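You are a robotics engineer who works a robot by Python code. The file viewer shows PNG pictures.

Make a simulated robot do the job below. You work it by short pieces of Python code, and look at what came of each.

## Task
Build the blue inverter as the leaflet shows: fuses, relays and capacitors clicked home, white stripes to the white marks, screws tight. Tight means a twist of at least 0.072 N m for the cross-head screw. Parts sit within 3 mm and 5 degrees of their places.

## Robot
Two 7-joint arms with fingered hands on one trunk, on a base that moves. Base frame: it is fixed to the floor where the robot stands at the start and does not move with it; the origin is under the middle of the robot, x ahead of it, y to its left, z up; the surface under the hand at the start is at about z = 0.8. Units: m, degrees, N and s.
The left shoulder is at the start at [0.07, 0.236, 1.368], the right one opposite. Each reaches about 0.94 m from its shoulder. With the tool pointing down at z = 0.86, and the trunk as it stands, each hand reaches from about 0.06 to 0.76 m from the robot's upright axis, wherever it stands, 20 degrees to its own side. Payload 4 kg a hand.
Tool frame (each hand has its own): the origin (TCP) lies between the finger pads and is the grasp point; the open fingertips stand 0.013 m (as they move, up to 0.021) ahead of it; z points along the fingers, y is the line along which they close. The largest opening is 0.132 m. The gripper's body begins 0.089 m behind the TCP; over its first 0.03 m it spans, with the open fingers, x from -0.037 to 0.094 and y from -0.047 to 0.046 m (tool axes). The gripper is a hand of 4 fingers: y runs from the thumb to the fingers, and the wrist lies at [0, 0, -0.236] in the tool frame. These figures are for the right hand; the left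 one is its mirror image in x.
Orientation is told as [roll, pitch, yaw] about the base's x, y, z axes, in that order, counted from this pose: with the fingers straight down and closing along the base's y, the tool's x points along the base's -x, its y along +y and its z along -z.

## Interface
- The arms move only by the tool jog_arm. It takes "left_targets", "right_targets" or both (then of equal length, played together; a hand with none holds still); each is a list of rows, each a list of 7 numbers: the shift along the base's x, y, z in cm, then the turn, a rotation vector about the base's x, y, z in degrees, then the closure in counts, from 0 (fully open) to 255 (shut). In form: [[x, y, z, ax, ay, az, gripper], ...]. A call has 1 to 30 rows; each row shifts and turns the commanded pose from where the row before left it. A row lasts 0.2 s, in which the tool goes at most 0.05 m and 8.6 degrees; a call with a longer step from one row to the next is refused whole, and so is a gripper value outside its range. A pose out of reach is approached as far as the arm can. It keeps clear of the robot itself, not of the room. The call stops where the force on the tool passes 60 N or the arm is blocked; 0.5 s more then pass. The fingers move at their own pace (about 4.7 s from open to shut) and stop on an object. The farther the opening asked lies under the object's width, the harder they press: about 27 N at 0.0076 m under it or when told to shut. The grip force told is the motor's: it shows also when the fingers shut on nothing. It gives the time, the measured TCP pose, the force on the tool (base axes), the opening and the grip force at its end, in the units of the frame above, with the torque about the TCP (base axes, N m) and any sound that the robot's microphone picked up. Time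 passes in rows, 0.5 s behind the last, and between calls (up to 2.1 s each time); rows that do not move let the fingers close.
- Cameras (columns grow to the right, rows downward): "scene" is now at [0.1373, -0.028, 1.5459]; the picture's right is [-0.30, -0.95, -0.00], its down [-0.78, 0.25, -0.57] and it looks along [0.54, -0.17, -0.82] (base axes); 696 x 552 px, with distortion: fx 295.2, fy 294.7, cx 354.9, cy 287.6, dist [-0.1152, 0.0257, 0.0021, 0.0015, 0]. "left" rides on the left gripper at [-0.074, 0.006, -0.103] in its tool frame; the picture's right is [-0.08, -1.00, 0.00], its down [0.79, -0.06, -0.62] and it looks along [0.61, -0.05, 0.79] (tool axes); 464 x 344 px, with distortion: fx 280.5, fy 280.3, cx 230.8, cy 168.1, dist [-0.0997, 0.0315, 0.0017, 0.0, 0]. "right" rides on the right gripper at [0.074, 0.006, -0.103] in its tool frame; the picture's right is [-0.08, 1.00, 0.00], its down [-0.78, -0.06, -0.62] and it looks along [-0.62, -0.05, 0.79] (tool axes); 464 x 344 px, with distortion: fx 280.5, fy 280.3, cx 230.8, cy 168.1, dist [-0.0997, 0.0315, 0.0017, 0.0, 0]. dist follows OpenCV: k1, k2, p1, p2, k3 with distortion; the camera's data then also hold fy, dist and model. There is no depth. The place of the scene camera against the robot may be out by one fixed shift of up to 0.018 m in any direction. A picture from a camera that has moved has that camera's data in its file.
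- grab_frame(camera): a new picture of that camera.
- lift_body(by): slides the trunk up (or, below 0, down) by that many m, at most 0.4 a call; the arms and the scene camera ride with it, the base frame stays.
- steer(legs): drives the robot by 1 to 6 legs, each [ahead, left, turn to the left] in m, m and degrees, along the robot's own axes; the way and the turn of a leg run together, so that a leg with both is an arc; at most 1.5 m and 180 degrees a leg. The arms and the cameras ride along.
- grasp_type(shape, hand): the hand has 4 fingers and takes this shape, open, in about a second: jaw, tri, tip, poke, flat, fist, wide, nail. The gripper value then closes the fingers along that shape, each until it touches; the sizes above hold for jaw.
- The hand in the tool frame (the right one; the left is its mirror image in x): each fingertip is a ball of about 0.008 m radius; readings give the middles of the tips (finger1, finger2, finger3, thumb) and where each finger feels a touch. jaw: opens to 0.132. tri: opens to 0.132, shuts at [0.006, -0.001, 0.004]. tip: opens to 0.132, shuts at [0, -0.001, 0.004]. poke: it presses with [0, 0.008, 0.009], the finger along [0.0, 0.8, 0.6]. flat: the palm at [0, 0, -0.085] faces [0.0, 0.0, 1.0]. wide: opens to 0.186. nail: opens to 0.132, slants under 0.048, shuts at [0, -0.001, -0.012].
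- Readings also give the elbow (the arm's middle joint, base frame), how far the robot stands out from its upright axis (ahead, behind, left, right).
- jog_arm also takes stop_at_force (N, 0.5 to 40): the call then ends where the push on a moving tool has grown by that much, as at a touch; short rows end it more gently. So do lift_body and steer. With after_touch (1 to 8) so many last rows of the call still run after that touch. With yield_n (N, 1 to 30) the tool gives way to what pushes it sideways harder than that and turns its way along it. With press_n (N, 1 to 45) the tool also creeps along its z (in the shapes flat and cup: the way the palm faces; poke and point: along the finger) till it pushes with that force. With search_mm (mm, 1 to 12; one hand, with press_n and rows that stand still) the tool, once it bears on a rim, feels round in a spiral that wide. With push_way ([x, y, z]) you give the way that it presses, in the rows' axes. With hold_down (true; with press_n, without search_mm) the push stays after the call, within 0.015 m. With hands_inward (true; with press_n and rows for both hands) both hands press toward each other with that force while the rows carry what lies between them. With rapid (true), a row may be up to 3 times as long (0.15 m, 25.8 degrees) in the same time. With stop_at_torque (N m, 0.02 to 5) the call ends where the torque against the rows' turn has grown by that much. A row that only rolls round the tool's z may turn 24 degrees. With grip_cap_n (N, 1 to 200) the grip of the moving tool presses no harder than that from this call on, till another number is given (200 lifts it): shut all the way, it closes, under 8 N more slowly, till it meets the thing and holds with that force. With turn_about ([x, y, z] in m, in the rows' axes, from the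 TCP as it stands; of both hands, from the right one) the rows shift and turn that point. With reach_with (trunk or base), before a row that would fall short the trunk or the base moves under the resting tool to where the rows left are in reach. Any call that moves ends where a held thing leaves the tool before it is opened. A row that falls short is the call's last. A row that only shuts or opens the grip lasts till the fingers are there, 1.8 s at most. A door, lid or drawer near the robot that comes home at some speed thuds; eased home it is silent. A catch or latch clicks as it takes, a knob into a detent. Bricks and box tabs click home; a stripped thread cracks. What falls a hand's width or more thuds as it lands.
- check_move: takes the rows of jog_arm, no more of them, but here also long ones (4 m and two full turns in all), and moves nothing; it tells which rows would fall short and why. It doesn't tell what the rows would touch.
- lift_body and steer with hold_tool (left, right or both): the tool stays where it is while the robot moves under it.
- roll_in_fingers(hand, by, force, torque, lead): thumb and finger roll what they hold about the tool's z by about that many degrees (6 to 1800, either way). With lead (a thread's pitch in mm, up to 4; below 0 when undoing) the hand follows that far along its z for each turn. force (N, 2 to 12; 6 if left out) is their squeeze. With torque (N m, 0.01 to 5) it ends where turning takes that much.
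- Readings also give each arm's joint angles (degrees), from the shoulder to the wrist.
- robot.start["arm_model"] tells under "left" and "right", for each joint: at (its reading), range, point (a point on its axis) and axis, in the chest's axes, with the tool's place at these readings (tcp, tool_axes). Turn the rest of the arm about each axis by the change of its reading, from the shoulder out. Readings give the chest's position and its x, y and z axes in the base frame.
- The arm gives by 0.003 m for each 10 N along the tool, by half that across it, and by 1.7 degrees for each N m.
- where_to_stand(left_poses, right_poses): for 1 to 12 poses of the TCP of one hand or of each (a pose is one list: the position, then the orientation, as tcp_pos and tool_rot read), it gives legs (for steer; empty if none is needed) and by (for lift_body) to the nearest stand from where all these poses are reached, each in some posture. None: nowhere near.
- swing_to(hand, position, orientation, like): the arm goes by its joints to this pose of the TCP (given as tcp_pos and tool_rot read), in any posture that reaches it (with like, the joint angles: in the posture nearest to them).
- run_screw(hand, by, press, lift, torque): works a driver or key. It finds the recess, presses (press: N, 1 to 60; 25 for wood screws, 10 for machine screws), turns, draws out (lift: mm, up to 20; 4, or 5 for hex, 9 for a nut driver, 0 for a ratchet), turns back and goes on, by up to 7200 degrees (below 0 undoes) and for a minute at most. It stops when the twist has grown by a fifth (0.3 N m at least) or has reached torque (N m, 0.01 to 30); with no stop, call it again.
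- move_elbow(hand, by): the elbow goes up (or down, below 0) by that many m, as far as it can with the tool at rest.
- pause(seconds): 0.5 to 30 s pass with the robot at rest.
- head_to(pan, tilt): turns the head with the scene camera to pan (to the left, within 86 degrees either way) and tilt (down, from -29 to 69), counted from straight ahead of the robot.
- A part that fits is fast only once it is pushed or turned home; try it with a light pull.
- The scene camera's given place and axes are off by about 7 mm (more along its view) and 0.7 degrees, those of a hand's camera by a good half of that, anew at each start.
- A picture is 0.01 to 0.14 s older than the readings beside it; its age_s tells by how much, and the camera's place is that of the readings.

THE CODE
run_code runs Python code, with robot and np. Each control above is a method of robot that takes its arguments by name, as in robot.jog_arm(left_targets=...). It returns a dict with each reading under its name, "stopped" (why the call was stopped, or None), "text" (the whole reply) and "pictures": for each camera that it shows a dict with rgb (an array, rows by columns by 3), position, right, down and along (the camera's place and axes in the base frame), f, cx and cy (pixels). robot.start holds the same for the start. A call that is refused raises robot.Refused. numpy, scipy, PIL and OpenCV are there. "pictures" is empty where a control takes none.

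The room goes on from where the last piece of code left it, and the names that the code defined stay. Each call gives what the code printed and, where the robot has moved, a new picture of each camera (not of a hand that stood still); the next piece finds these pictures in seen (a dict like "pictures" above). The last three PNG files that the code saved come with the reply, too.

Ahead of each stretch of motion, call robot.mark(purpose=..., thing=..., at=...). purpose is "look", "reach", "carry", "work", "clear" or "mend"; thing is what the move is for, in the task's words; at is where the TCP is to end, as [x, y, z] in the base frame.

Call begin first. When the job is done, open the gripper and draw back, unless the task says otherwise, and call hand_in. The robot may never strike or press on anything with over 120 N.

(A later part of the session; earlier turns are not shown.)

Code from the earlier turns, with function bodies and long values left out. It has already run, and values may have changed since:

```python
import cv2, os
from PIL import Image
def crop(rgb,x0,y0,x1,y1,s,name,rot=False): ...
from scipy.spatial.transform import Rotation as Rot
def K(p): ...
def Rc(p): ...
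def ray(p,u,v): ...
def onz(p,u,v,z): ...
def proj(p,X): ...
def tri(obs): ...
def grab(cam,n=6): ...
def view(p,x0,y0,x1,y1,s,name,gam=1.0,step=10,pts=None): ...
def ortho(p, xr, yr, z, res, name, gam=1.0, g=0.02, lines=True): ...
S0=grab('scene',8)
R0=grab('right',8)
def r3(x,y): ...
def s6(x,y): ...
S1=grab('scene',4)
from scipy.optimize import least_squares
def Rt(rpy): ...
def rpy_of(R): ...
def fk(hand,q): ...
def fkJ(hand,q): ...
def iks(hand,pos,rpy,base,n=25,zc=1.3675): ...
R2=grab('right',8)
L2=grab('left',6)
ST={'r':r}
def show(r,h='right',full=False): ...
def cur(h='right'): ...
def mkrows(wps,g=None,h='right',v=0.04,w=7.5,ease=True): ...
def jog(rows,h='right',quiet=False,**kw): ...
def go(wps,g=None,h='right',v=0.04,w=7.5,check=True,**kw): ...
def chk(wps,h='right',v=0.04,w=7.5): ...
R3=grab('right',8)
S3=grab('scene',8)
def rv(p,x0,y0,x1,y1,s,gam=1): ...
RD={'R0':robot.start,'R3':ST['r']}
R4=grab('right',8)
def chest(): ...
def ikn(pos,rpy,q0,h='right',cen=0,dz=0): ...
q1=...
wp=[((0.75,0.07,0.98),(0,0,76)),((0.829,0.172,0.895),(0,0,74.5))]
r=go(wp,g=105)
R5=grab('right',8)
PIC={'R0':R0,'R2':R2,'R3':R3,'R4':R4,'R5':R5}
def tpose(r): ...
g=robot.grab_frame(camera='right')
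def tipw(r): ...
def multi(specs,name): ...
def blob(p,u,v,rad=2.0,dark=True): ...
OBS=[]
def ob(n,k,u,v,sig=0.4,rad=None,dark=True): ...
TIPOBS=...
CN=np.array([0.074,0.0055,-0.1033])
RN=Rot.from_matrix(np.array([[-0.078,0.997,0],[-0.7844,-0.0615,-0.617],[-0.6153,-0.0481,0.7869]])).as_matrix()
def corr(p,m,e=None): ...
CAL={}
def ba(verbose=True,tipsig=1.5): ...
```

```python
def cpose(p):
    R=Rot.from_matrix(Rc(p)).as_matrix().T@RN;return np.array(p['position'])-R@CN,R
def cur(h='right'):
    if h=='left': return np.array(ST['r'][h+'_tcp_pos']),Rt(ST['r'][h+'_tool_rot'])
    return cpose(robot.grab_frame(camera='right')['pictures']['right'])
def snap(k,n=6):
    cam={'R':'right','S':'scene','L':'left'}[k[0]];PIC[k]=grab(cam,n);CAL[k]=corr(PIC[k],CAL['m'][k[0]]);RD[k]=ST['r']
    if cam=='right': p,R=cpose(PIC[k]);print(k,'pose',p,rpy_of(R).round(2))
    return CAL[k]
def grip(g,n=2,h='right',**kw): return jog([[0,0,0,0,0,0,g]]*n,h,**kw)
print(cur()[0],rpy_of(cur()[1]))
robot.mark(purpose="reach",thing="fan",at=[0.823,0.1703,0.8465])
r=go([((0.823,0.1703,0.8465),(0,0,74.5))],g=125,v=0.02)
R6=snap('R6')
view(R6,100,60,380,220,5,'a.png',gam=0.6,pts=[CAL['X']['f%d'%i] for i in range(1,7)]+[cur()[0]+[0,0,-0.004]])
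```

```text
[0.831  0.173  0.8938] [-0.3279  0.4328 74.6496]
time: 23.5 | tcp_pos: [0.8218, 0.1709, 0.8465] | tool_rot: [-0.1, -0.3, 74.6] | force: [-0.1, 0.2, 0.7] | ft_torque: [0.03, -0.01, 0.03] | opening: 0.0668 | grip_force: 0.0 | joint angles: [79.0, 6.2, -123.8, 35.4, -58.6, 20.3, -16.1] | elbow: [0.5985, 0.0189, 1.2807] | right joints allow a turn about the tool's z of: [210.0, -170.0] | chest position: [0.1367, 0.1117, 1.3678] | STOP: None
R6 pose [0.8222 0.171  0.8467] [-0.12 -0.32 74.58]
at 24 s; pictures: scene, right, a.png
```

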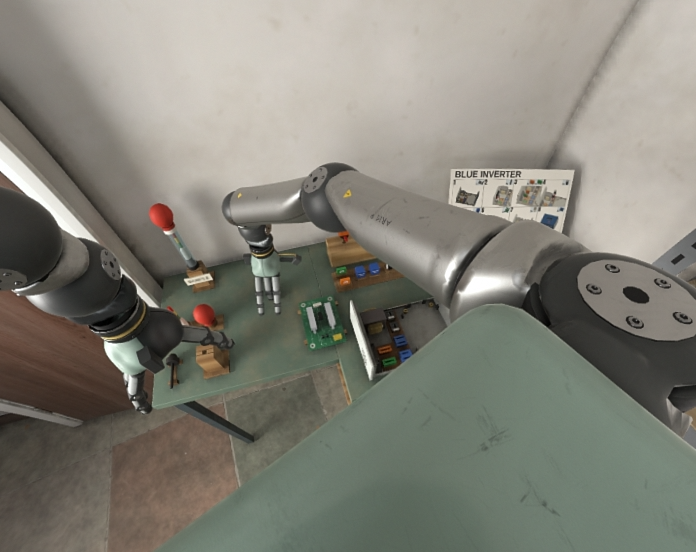

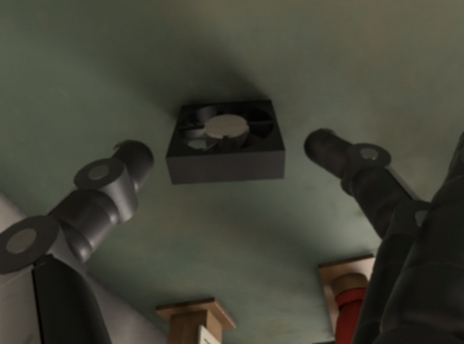

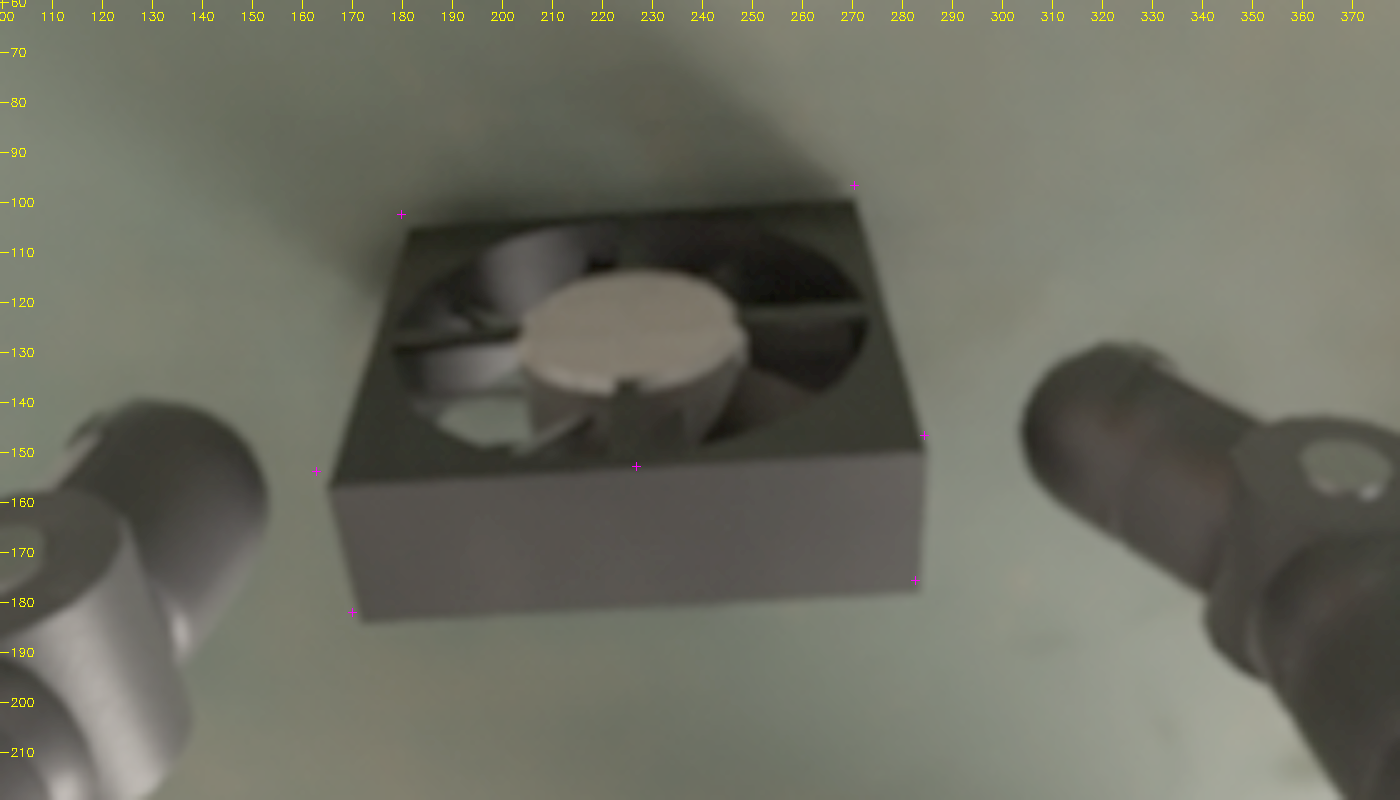

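```python
for n,u,v in [('f1',181,105.3),('f2',270.5,99.3),('f3',165.2,157.2),('f4',284.6,149.6),('f5',171.5,184.4),('f6',283.3,177.7)]: ob(n,'R6',u,v,0.4)
TIPOBS+=[((0,0.0410,0.0047),320,146),((0,-0.0431,0.0037),133,159.5)]
print(r['right_fingertips'])
ba(tipsig=100);print([CAL['X'][n] for n in ('f1','f3','f4')]);ba()
for n in CAL['X']: print(n,CAL['X'][n],CAL['sd'][n].round(1))
p,R=cur();print('fan top centre in tool',R.T@(np.mean([CAL['X']['f%d'%i] for i in (3,4,5,6)],0)-p))
```

```text
[[0.0231, 0.1018, -0.0119], [-0.0005, 0.0418, 0.005], [-0.023, 0.1009, -0.0115], [0.0005, -0.043, 0.0029]]
L2 [ 0. -0.  0.] [-0.01 -0.    0.  ] rms 0.01 []
R0 [ 0.9 -0.2 -0.2] [-0.   -0.   -0.01] rms 0.15 []
R2 [-0.1  0.  -0. ] [ 0.    0.02 -0.01] rms 0.13 []
R4 [-0.1 -0.   0. ] [ 0.   -0.    0.03] rms 0.14 []
R5 [ 0.1  0.7 -0.1] [ 0.03 -0.01  0.01] rms 0.25 []
R6 [-0.  -0.6  0.1] [-0.02  0.01 -0.01] rms 0.11 []
S0 [0.5 0.1 1.2] [-0.01 -0.04 -0.  ] rms 0.54 [('stFL', array([-0., -1.]))]
S3 [-0.1 -0.  -0.1] [0.   0.03 0.  ] rms 0.24 []
tips [-3.2 -1.8  3.5 -2.  -3.  -0.8  3.8 -1.8 -2.4 -1.7  1.6 -1.8]
mount R [1.6 0.2 3.5] [-0.14 -0.14 -0.1 ] sd [1.6 2.8 3.5] [0.13 0.13 0.15]  S [  1.8  18.4 -10.7] [-1.1  -0.19  0.17]
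[array([0.8442, 0.1563, 0.8071]), array([0.844 , 0.1564, 0.8552]), array([0.7973, 0.1693, 0.8554])]
L2 [ 0. -0.  0.] [-0. -0.  0.] rms 0.01 []
R0 [ 0.7  0.2 -0.1] [-0.   -0.   -0.01] rms 0.15 []
R2 [-0.2  0.1 -0.1] [0.01 0.04 0.  ] rms 0.13 []
R4 [ 0.  -0.1  0.1] [ 0.01 -0.02  0.01] rms 0.14 []
R5 [ 0.1  0.7 -0.1] [ 0.03 -0.01  0.  ] rms 0.25 []
R6 [-0.1 -0.7  0. ] [-0.02  0.01 -0.01] rms 0.11 []
S0 [0.6 0.1 1.2] [-0.01 -0.04 -0.  ] rms 0.55 [('stFL', array([-0., -1.]))]
S3 [-0.1 -0.  -0.1] [0.   0.03 0.  ] rms 0.24 []
tips [-0.9 -0.2  1.2 -0.   0.5  0.7  0.4  0.1 -0.4 -0.1 -0.5  0.2]
mount R [ 1.4 -0.6  6.3] [-0.2  -0.21 -0.12] sd [0.4 0.4 0.6] [0.11 0.1  0.11]  S [ 1.  19.3 -8.2] [-1.06 -0.19  0.19]
bFL [0.7512 0.1025 0.8144] [0.9 1.3 1.6]
bFR [0.75   0.0223 0.8133] [0.8 1.  1.6]
bNL [0.6158 0.1054 0.8142] [0.6 1.2 1.5]
f1 [0.8446 0.1573 0.8038] [0.7 0.8 1.7]
f2 [0.7977 0.1705 0.8042] [0.5 0.9 1.5]
f3 [0.8445 0.1575 0.8519] [0.7 0.9 1.5]
f4 [0.7977 0.1704 0.8522] [0.4 1.  1.4]
f5 [0.849  0.1719 0.8517] [0.8 1.  1.5]
f6 [0.8017 0.1849 0.8519] [0.5 1.1 1.4]
sc1 [ 0.7863 -0.2775  0.8179] [1.6 1.  2.4]
sc2 [ 0.7857 -0.3236  0.8164] [1.6 1.2 2.4]
sc3 [ 0.8251 -0.3008  0.8186] [1.9 1.1 2.5]
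stFL [ 0.6374 -0.1743  0.8236] [0.9 0.7 2.5]
stNL [ 0.5014 -0.1702  0.8256] [0.7 0.7 1.8]
fan top centre in tool [-0.0005 -0.0009 -0.0052]
at 24 s; pictures: none, as the robot has not moved
```

```python
r=grip(255,2,grip_cap_n=15);print(r['right_fingertips'])
R7=snap('R7')
C4=CAL['R4']
ortho(C4,(0.46,0.68),(-0.20,0.0),0.824,0.0002,'b.png',gam=0.55,g=0.01,lines=False)
view(R7,100,60,380,220,5,'a.png',gam=0.6)
multi([(CAL['S3'],340,292,420,388,8,0.55),(C4,172,195,400,250,6,0.8)],'c.png')
print('wall far top',tri([(C4,182,241),(CAL['S3'],348.5,299.5),(CAL['R2'],307.5,72.5)]),'near top',tri([(CAL['L2'],431.5,154),(C4,387,208.5)]))
for z in (0.805,0.81): print(z,[onz(C4,u,v,z) for u,v in [(276,140.5),(285,138.3),(322,134),(349,143.5)]])
for z in (0.835,0.84): print(z,[onz(C4,u,v,z) for u,v in [(279.8,154.5),(289,153),(328.8,145.3),(338.5,143.5),(282.5,170),(337,160)]])
```

```text
time: 25.4 | tcp_pos: [0.8219, 0.1708, 0.8464] | tool_rot: [-0.1, -0.3, 74.6] | force: [0.9, 0.0, -0.7] | mean force: [0.08, -0.22, -0.06] | ft_torque: [0.01, 0.0, -0.03] | opening: 0.0448 | grip_force: 15.1 | touch: [-, [0.0001, 0.0243, 0.0047], -, [0.0005, -0.0269, 0.0025]] | joint angles: [79.0, 6.2, -123.8, 35.3, -58.6, 20.3, -16.1] | elbow: [0.5985, 0.0189, 1.2807] | right joints allow a turn about the tool's z of: [210.0, -170.0] | chest position: [0.1367, 0.1117, 1.3678] | STOP: None
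[[0.0226, 0.0886, -0.001], [0.0005, 0.0301, 0.0059], [-0.0232, 0.0891, -0.0023], [0.0004, -0.0324, 0.003]]
R7 pose [0.8224 0.1709 0.8466] [-0.12 -0.32 74.56]
wall far top (array([ 0.6701, -0.0181,  0.9017]), [0.5, 0.5, 0.7]) near top (array([ 0.4797, -0.0123,  0.9027]), [1.0, 1.0])
0.805 [array([ 0.5624, -0.0424,  0.805 ]), array([ 0.5522, -0.0428,  0.805 ]), array([ 0.5114, -0.038 ,  0.805 ]), array([ 0.4817, -0.0174,  0.805 ])]
0.81 [array([ 0.5625, -0.0458,  0.81  ]), array([ 0.5526, -0.0461,  0.81  ]), array([ 0.5126, -0.0414,  0.81  ]), array([ 0.4834, -0.0212,  0.81  ])]
0.835 [array([ 0.5622, -0.0446,  0.835 ]), array([ 0.5528, -0.044 ,  0.835 ]), array([ 0.5122, -0.0432,  0.835 ]), array([ 0.5024, -0.0429,  0.835 ]), array([ 0.5625, -0.0237,  0.835 ]), array([ 0.5045, -0.0221,  0.835 ])]
0.84 [array([ 0.5624, -0.0483,  0.84  ]), array([ 0.5532, -0.0478,  0.84  ]), array([ 0.5135, -0.0469,  0.84  ]), array([ 0.5039, -0.0466,  0.84  ]), array([ 0.5626, -0.0278,  0.84  ]), array([ 0.5059, -0.0263,  0.84  ])]
at 25 s; pictures: scene, right, b.png, a.png, c.png
```

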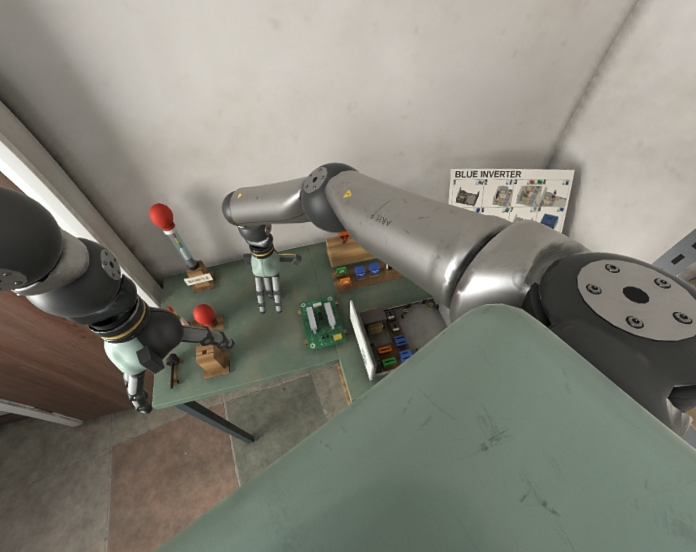

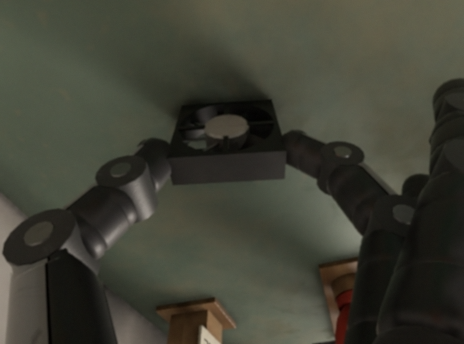

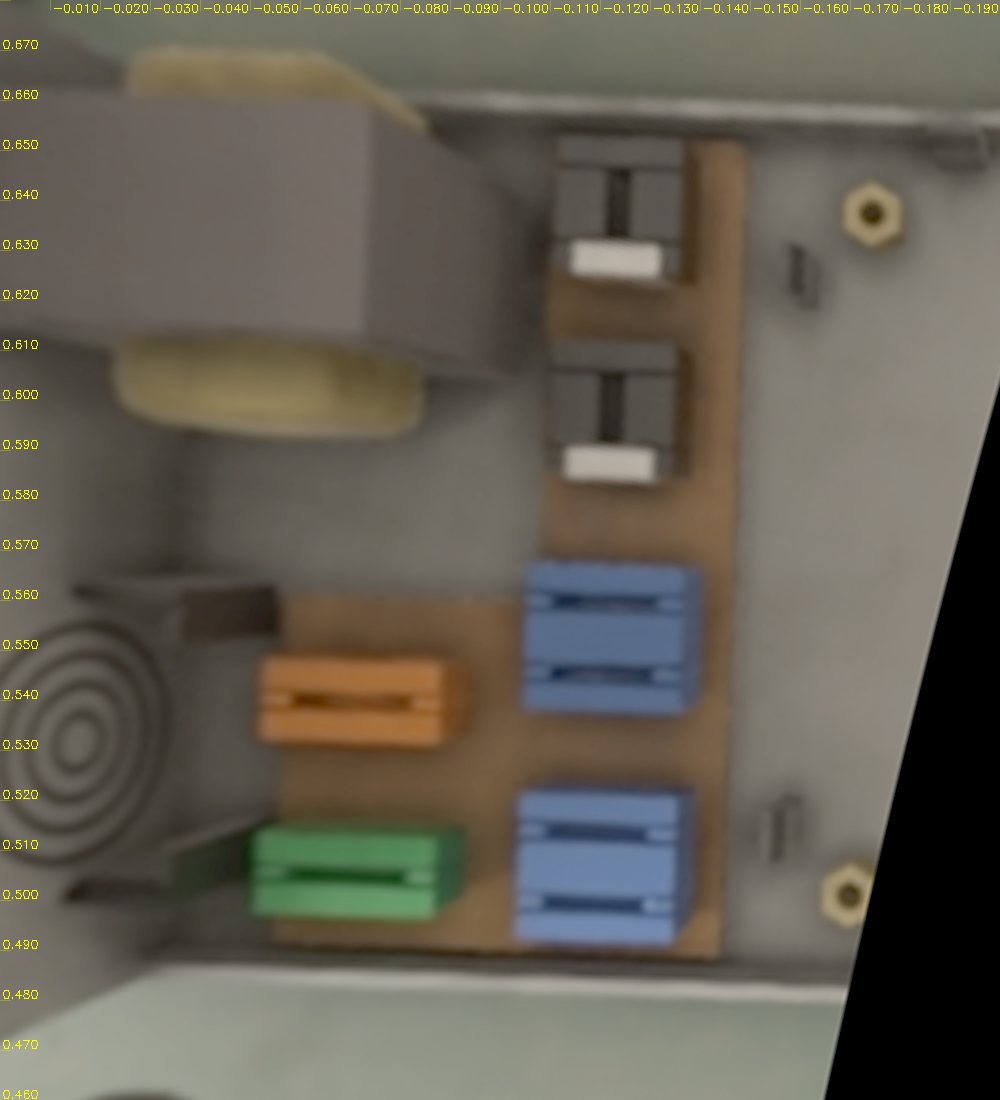

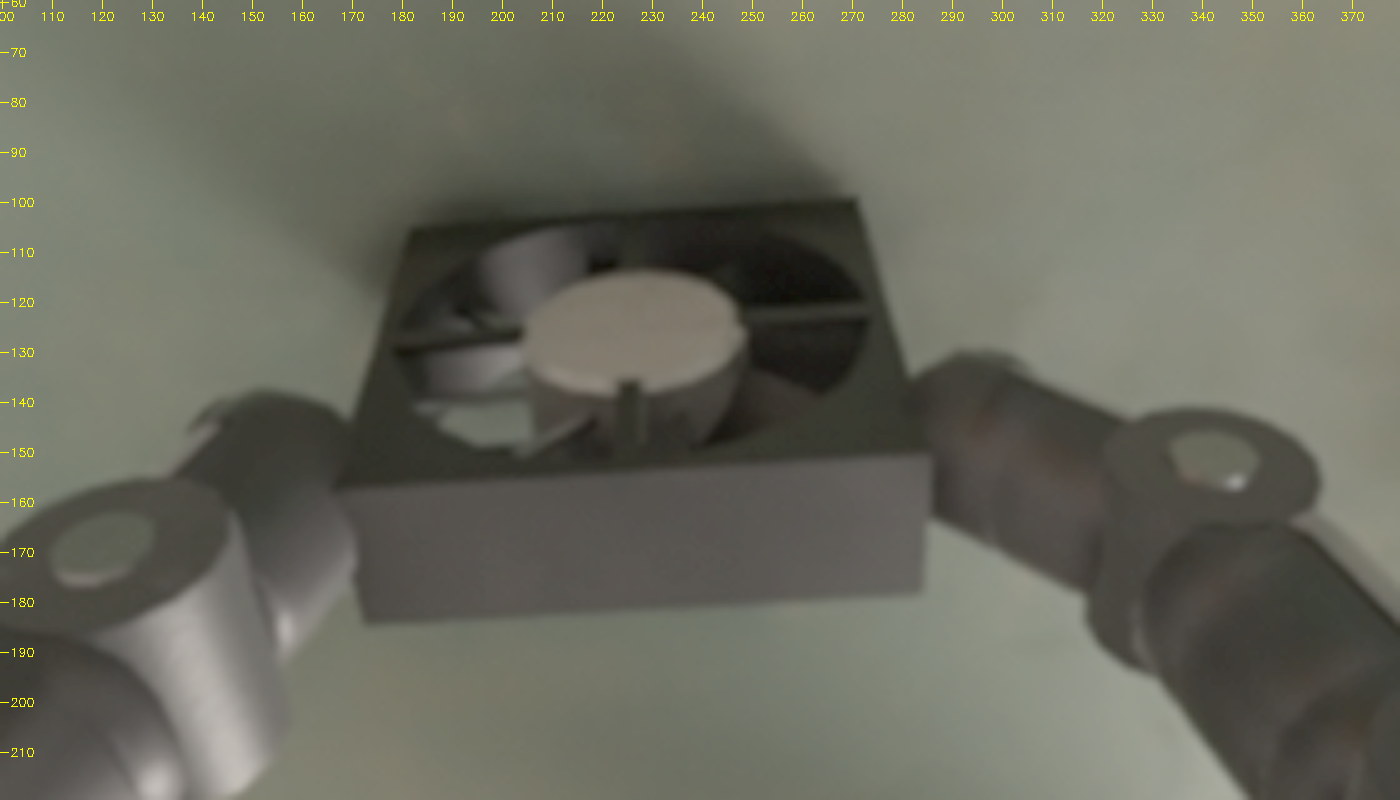

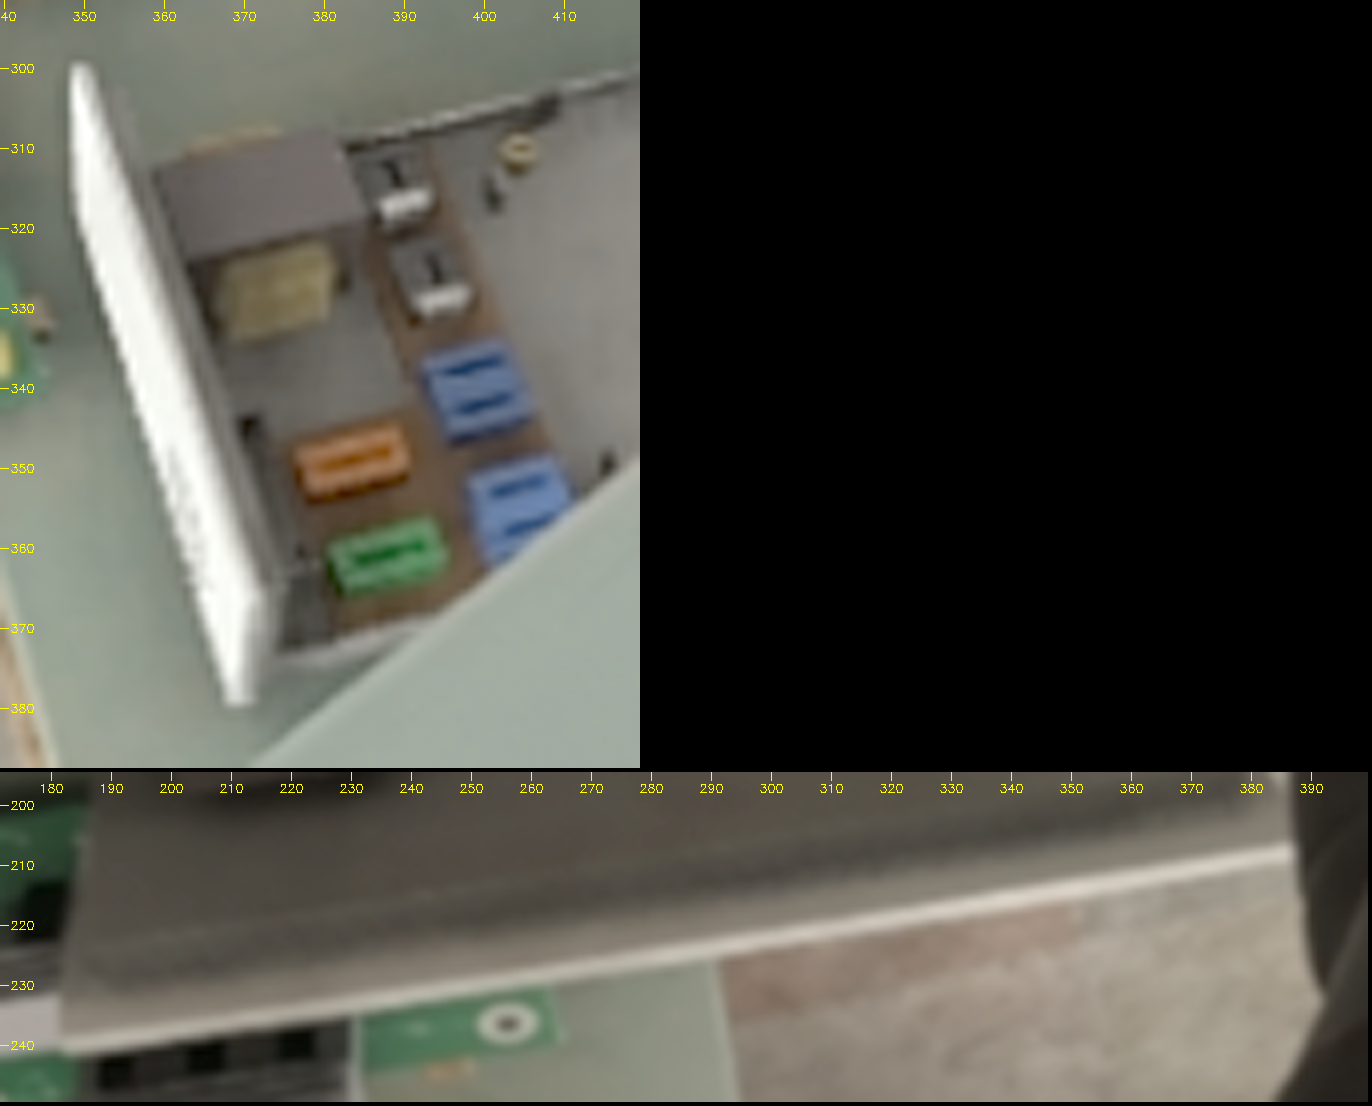

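```python
robot.mark(purpose="carry",thing="fan",at=[0.5325,-0.033,0.852])
wp=[((0.815,0.166,0.885),None),((0.66,0.04,0.972),(0,0,82)),((0.56,-0.04,0.968),(0,0,87)),((0.533,-0.046,0.935),(0,0,88.25)),((0.5322,-0.043,0.895),(0,0,88.25))]
chk(wp+[((0.5325,-0.033,0.85),None)])
r=go(wp)
R8=snap('R8');L8=snap('L8');S8=snap('S8')
view(R8,60,0,410,230,4,'a.png',gam=0.55,step=20)
multi([(L8,364,60,464,230,6,0.7),(S8,335,290,425,390,8,0.6)],'b.png')
```

```text
14 every row is in reach
right fingertips at the last pose, as now bent (base frame): [[0.442, -0.054, 0.852], [0.501, -0.033, 0.845], [0.443, -0.008, 0.852], [0.563, -0.035, 0.847]]
time: 27.2 | tcp_pos: [0.6592, 0.0371, 0.9749] | tool_rot: [0.2, -0.2, 81.7] | force: [0.3, -0.2, -0.7] | ft_torque: [0.0, 0.0, 0.0] | opening: 0.0158 | grip_force: 0.0 | joint angles: [98.9, 47.0, -117.0, 111.7, -68.5, -1.9, 1.3] | elbow: [0.6021, -0.2184, 1.394] | right joints allow a turn about the tool's z of: [170.0, -180.0] | chest position: [0.1348, 0.1109, 1.3666] | stopped in row 8 (right hand): the held thing left the tool; the commanded pose is now the measured one | STOP: stopped in row 8 (right hand): the held thing left the tool; the commanded pose is now the measured one
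R8 pose [0.6612 0.0382 0.9741] [ 0.21 -0.15 81.76]
at 28 s; pictures: scene, right, a.png, b.png
```

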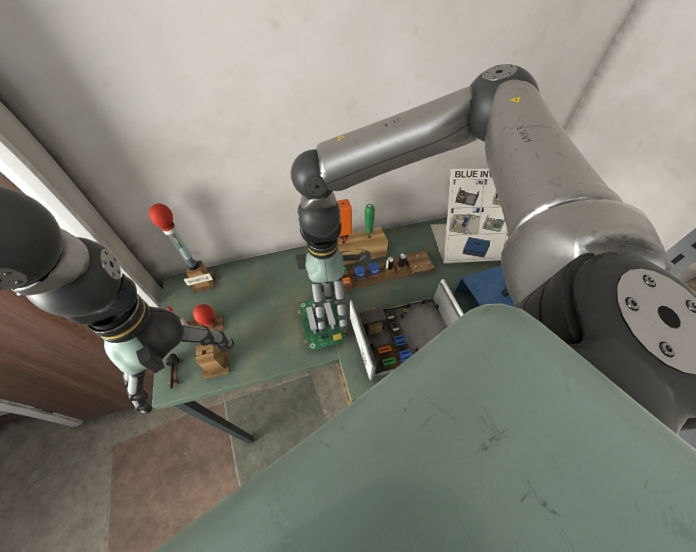

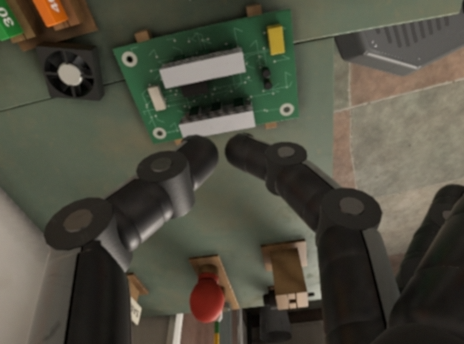

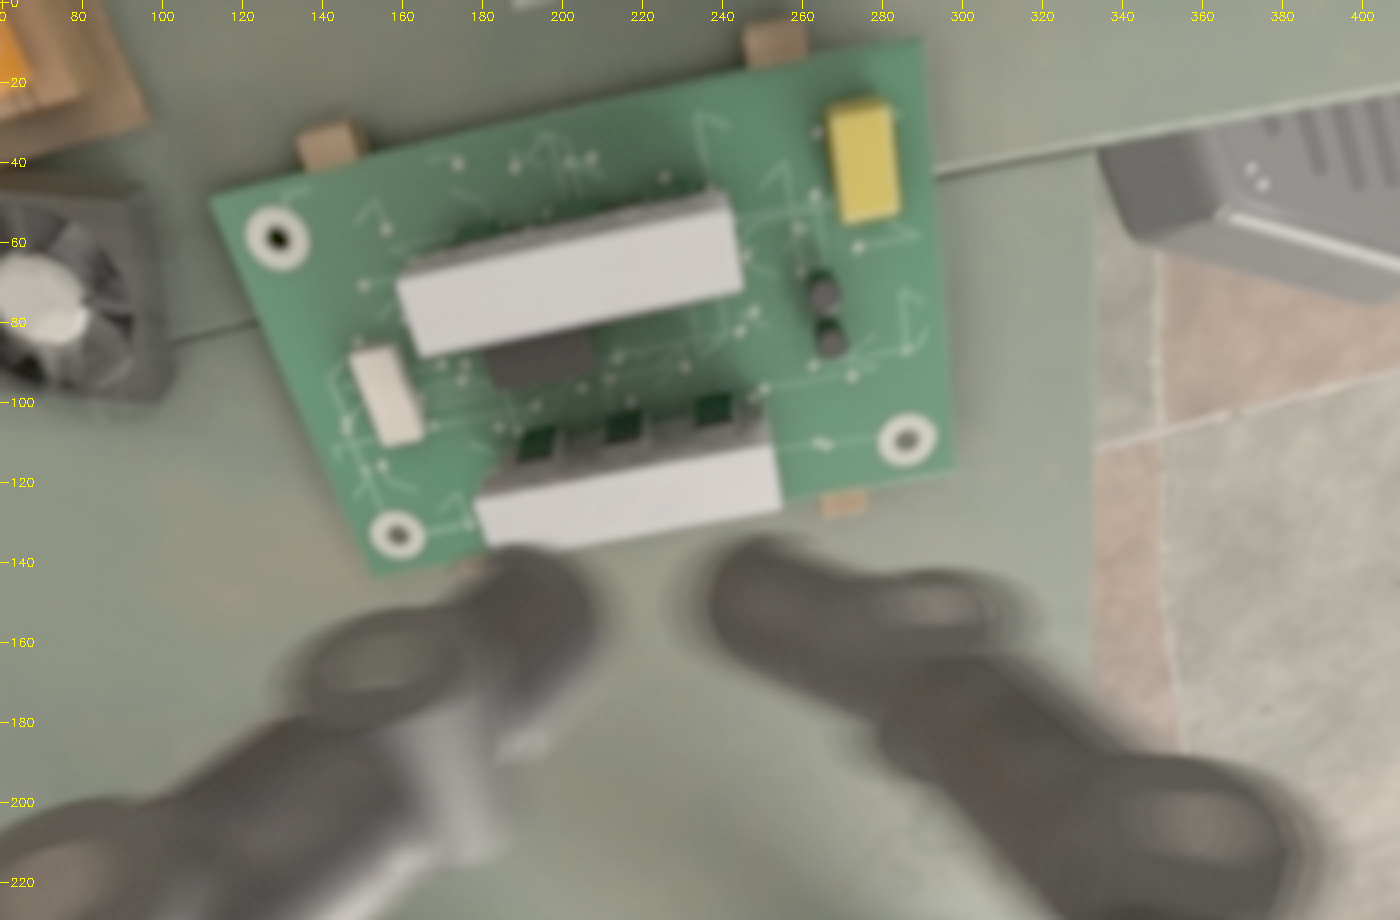

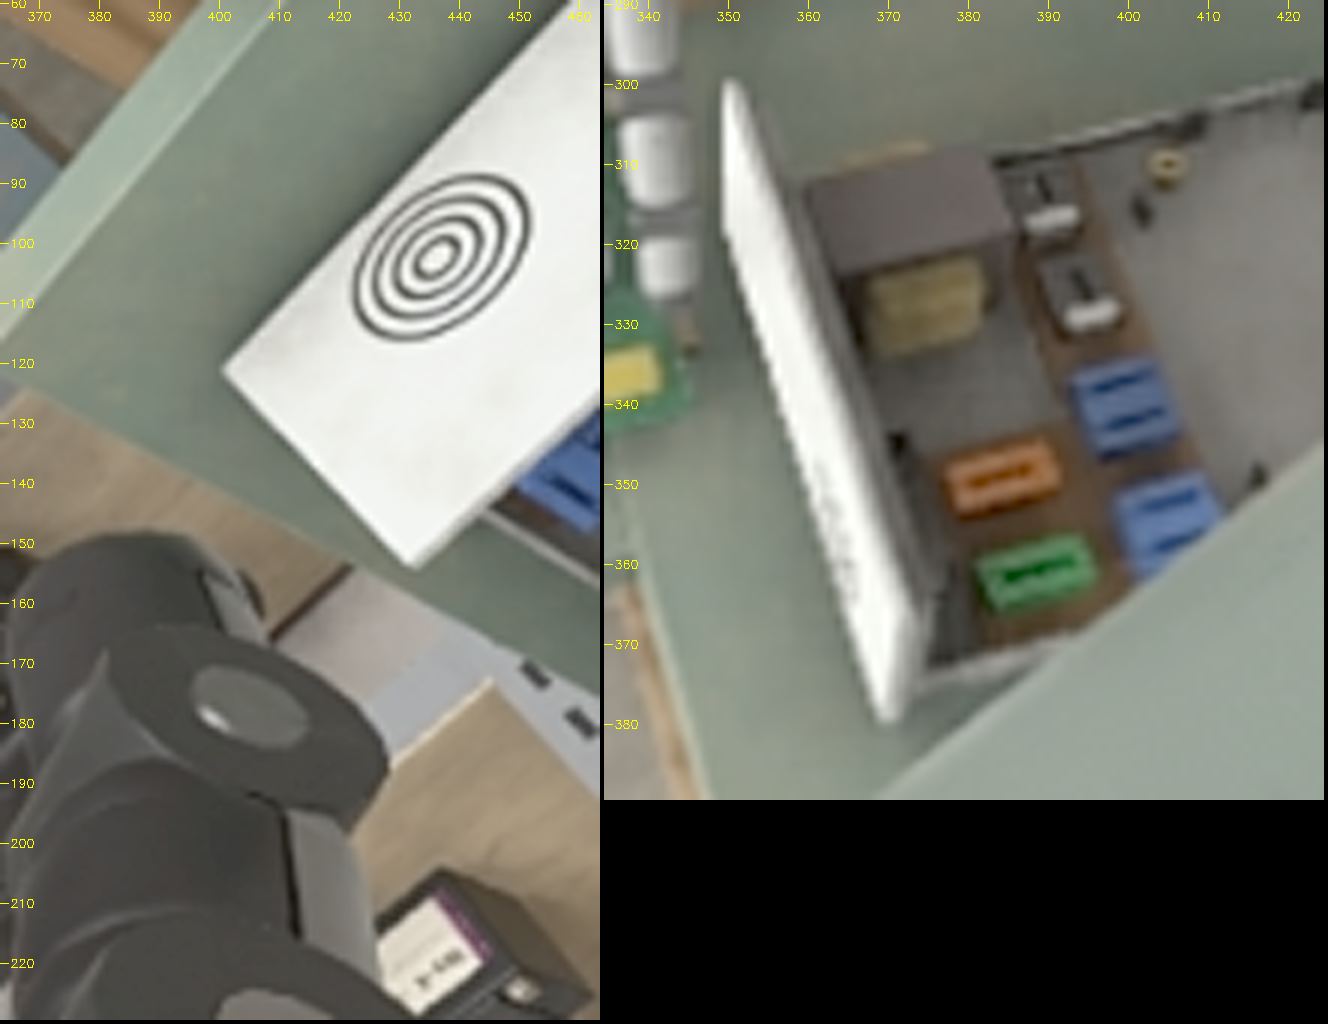

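```python
R8=snap('R8',8);S8=snap('S8')
view(R8,20,10,150,120,10,'a.png',gam=0.5)
ortho(R8,(0.72,0.89),(-0.06,0.14),0.817,0.0002,'b.png',gam=0.5,g=0.01,lines=False)
for n,u,v in [('bFR',129,59),('bFL',159,133.2),('bNL',286,109.5)]:
    ob(n,'R8',u,v,0.3,2.6);print(n,OBS[-1],proj(R8,CAL['X'][n]))
view(R8,0,110,464,344,3,'c.png',gam=0.6,step=20)
```

```text
R8 pose [0.6612 0.0382 0.9741] [ 0.21 -0.15 81.76]
bFR ('bFR', 'R8', 129.19, 58.94, 0.3) [[129.228   59.2492]]
bFL ('bFL', 'R8', 159.31, 132.94, 0.3) [[159.1274 133.1273]]
bNL ('bNL', 'R8', 286.31, 109.19, 0.3) [[286.3345 109.5569]]
at 28 s; pictures: a.png, b.png, c.png
```

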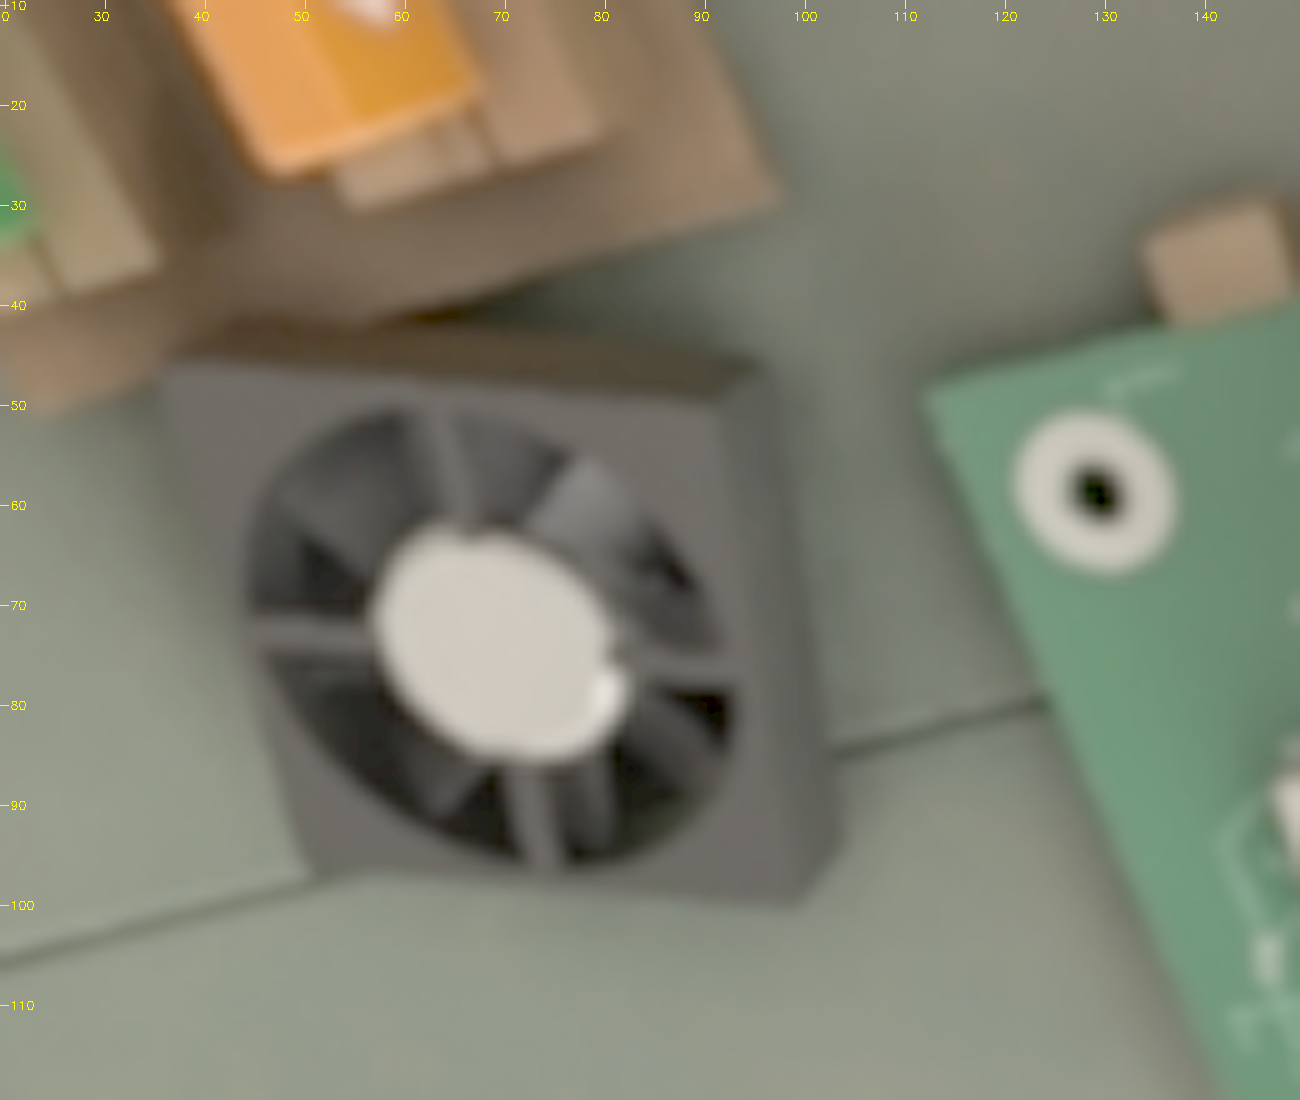

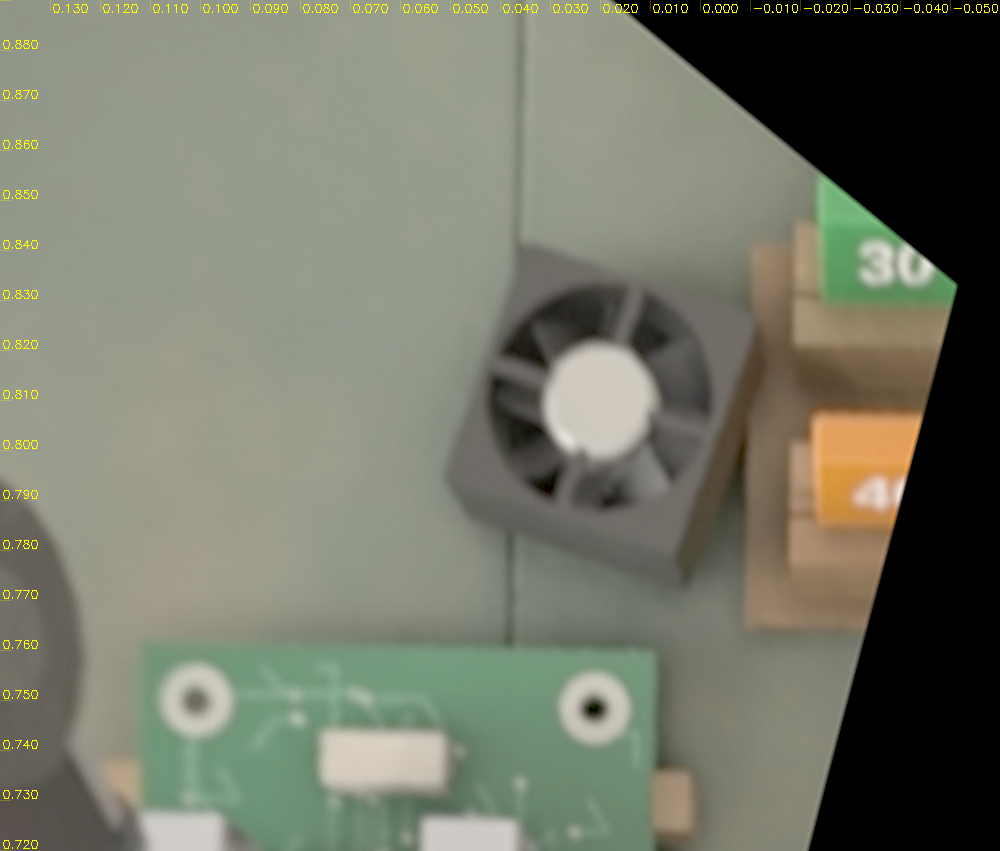

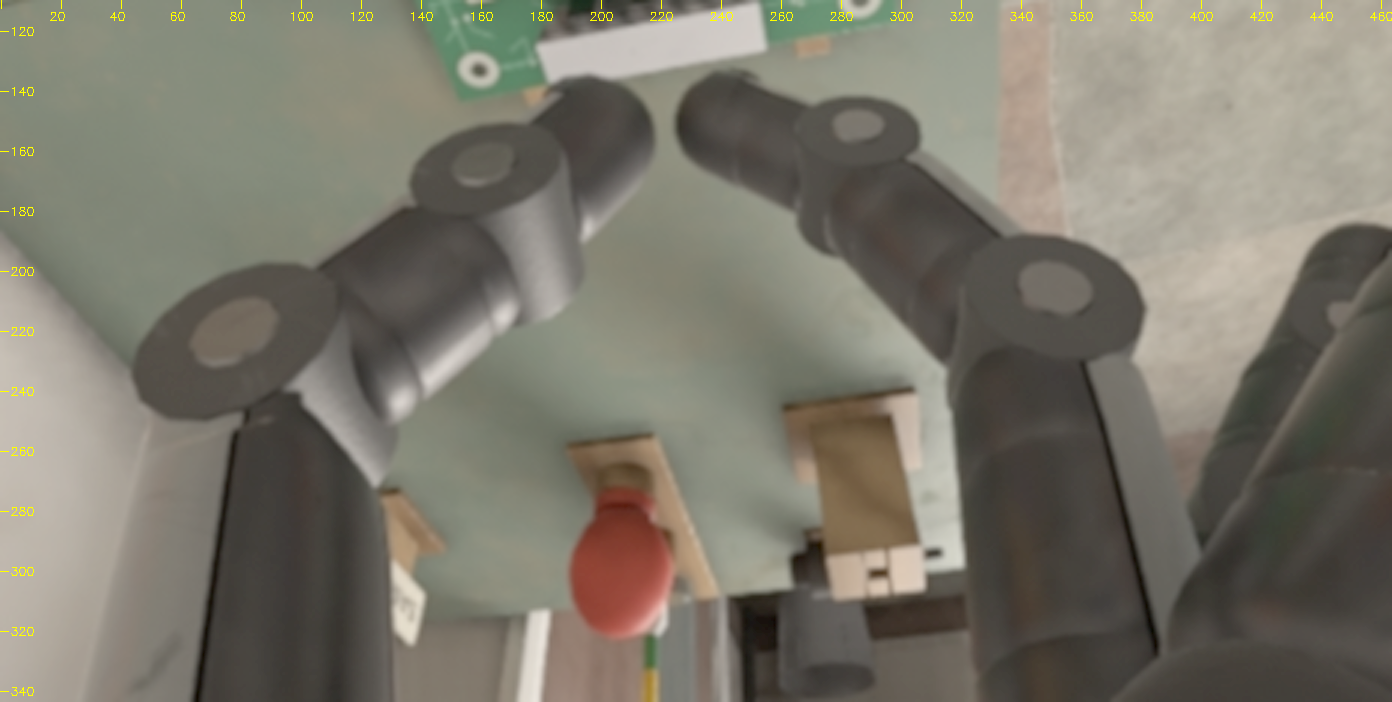

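```python
TC=CAL['tool']
def onplane(p,u,v,P0,n):
    d=ray(p,u,v);o=np.array(p['position']);n=np.array(n,float);return o+d*((np.array(P0)-o)@n)/(d@n)
print('thumb',[onplane(TC,u,v,[x,0,0],[1,0,0]) for u,v,x in [(161,164,.0105),(78,220,.0115)]],'finger',[onplane(TC,u,v,[x,0,0],[1,0,0]) for u,v,x in [(286,151,.009),(351,205,.01)]])
C2=CAL['R2']
for n,a,b in [('hsR far R',(158.5,70),(315,99)),('hsR far L',(164.5,89),(325.5,102.5)),('hsR near L',(245,71.5),(349,57)),('hsL far R',(178,124),(346.5,109)),('hsL near L',(255,126),(381.5,69.5))]:
    print(n,*tri([(R8,*a),(C2,*b)]))
print('orange top far-left',tri([(R8,46.5,27),(C2,264,132)]))
F=np.array([onz(R8,u,v,0.817) for u,v in [(35.3,45),(91.8,50.2),(99.5,100.5),(50.5,96.5)]]);print(F,F.mean(0),[np.linalg.norm(F[i]-F[i-1]).round(4) for i in range(4)],[np.degrees(np.arctan2(*(F[i]-F[i-1])[[1,0]])).round(1) for i in range(4)])
c0=F.mean(0)
drag=[((0.812,0.13,0.83),(0,0,10)),((0.77,0.18,0.83),(0,0,0)),((0.68,0.19,0.83),(0,0,-15))]
chk([((0.79,0.03,0.89),(0,0,30)),((c0[0],c0[1],0.83),(0,0,28))]+drag+[((0.69,0.195,0.85),(0,10,10)),((0.697,0.2,0.815),(0,25,30)),((0.655,0.175,0.848),(0,-55,30)),((0.655,0.175,0.848),(0,-8,30))])
```

```text
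thumb [array([ 0.0105, -0.0236, -0.0156]), array([ 0.0115, -0.044 , -0.0426])] finger [array([ 0.009 ,  0.0233, -0.0104]), array([ 0.01  ,  0.0374, -0.0413])]
hsR far R [0.7192 0.0315 0.8389] [0.0, 0.0]
hsR far L [0.7187 0.0473 0.8429] [0.2, 0.2]
hsR near L [0.6487 0.0482 0.8425] [0.1, 0.1]
hsL far R [0.7163 0.0788 0.8504] [0.1, 0.1]
hsL near L [0.6494 0.0982 0.8475] [0.1, 0.1]
orange top far-left (array([ 0.7914, -0.0234,  0.842 ]), [0.1, 0.1])
[[ 0.826  -0.012   0.817 ]
 [ 0.778   0.0055  0.817 ]
 [ 0.7945  0.0517  0.817 ]
 [ 0.8411  0.0353  0.817 ]] [0.8099 0.0201 0.817 ] [np.float64(0.0496), np.float64(0.0511), np.float64(0.049), np.float64(0.0494)] [np.float64(-107.7), np.float64(159.9), np.float64(70.4), np.float64(-19.4)]
21 right hand would fall short: row 12 (row 12: joint 3 at its end (1 is at the shoulder); short by 0.011 m and 7.0 degrees; another posture of the arm reaches the last pose; with reach_with the robot looks for a place from which the rows are in reach)
right fingertips at the last pose, as now bent (base frame): [[0.583, 0.252, 0.855], [0.652, 0.182, 0.842], [0.622, 0.275, 0.861], [0.662, 0.165, 0.844]]
at 28 s; pictures: scene
```

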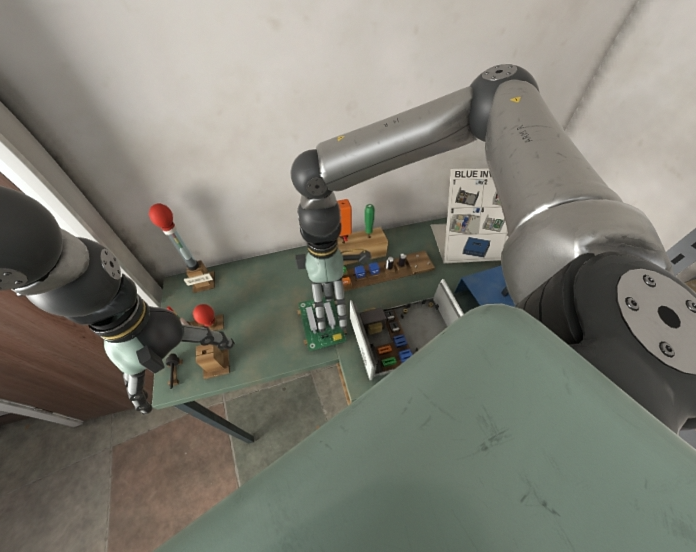

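```python
robot.mark(purpose="mend",thing="fan",at=[0.665,0.18,0.83])
r=go([((0.795,0.024,0.89),(0,0,30)),((0.8095,0.0215,0.845),(0,0,28))],g=255,grip_cap_n=3)
R9=snap('R9')
view(R9,80,0,380,220,4,'a.png',gam=0.6,step=20,pts=list(F)+[c0]);print(r['right_fingertips'])
```

```text
time: 30.8 | tcp_pos: [0.8105, 0.0228, 0.8439] | tool_rot: [0.0, -0.1, 28.0] | force: [0.6, 0.5, 1.0] | ft_torque: [-0.02, 0.03, 0.02] | opening: 0.0 | grip_force: 2.9 | joint angles: [80.0, 32.7, -114.9, 62.1, -58.9, 5.8, 25.1] | elbow: [0.6152, -0.139, 1.2997] | right joints allow a turn about the tool's z of: [170.0, -210.0] | chest position: [0.1374, 0.1117, 1.3674] | STOP: None
R9 pose [0.8106 0.0231 0.845 ] [ 0.09 -0.15 27.95]
[[0.0228, 0.0909, -0.0033], [-0.0001, 0.0043, 0.0048], [-0.0231, 0.0961, -0.0062], [0.0004, -0.0097, 0.0029]]
at 31 s; pictures: scene, right, a.png
```

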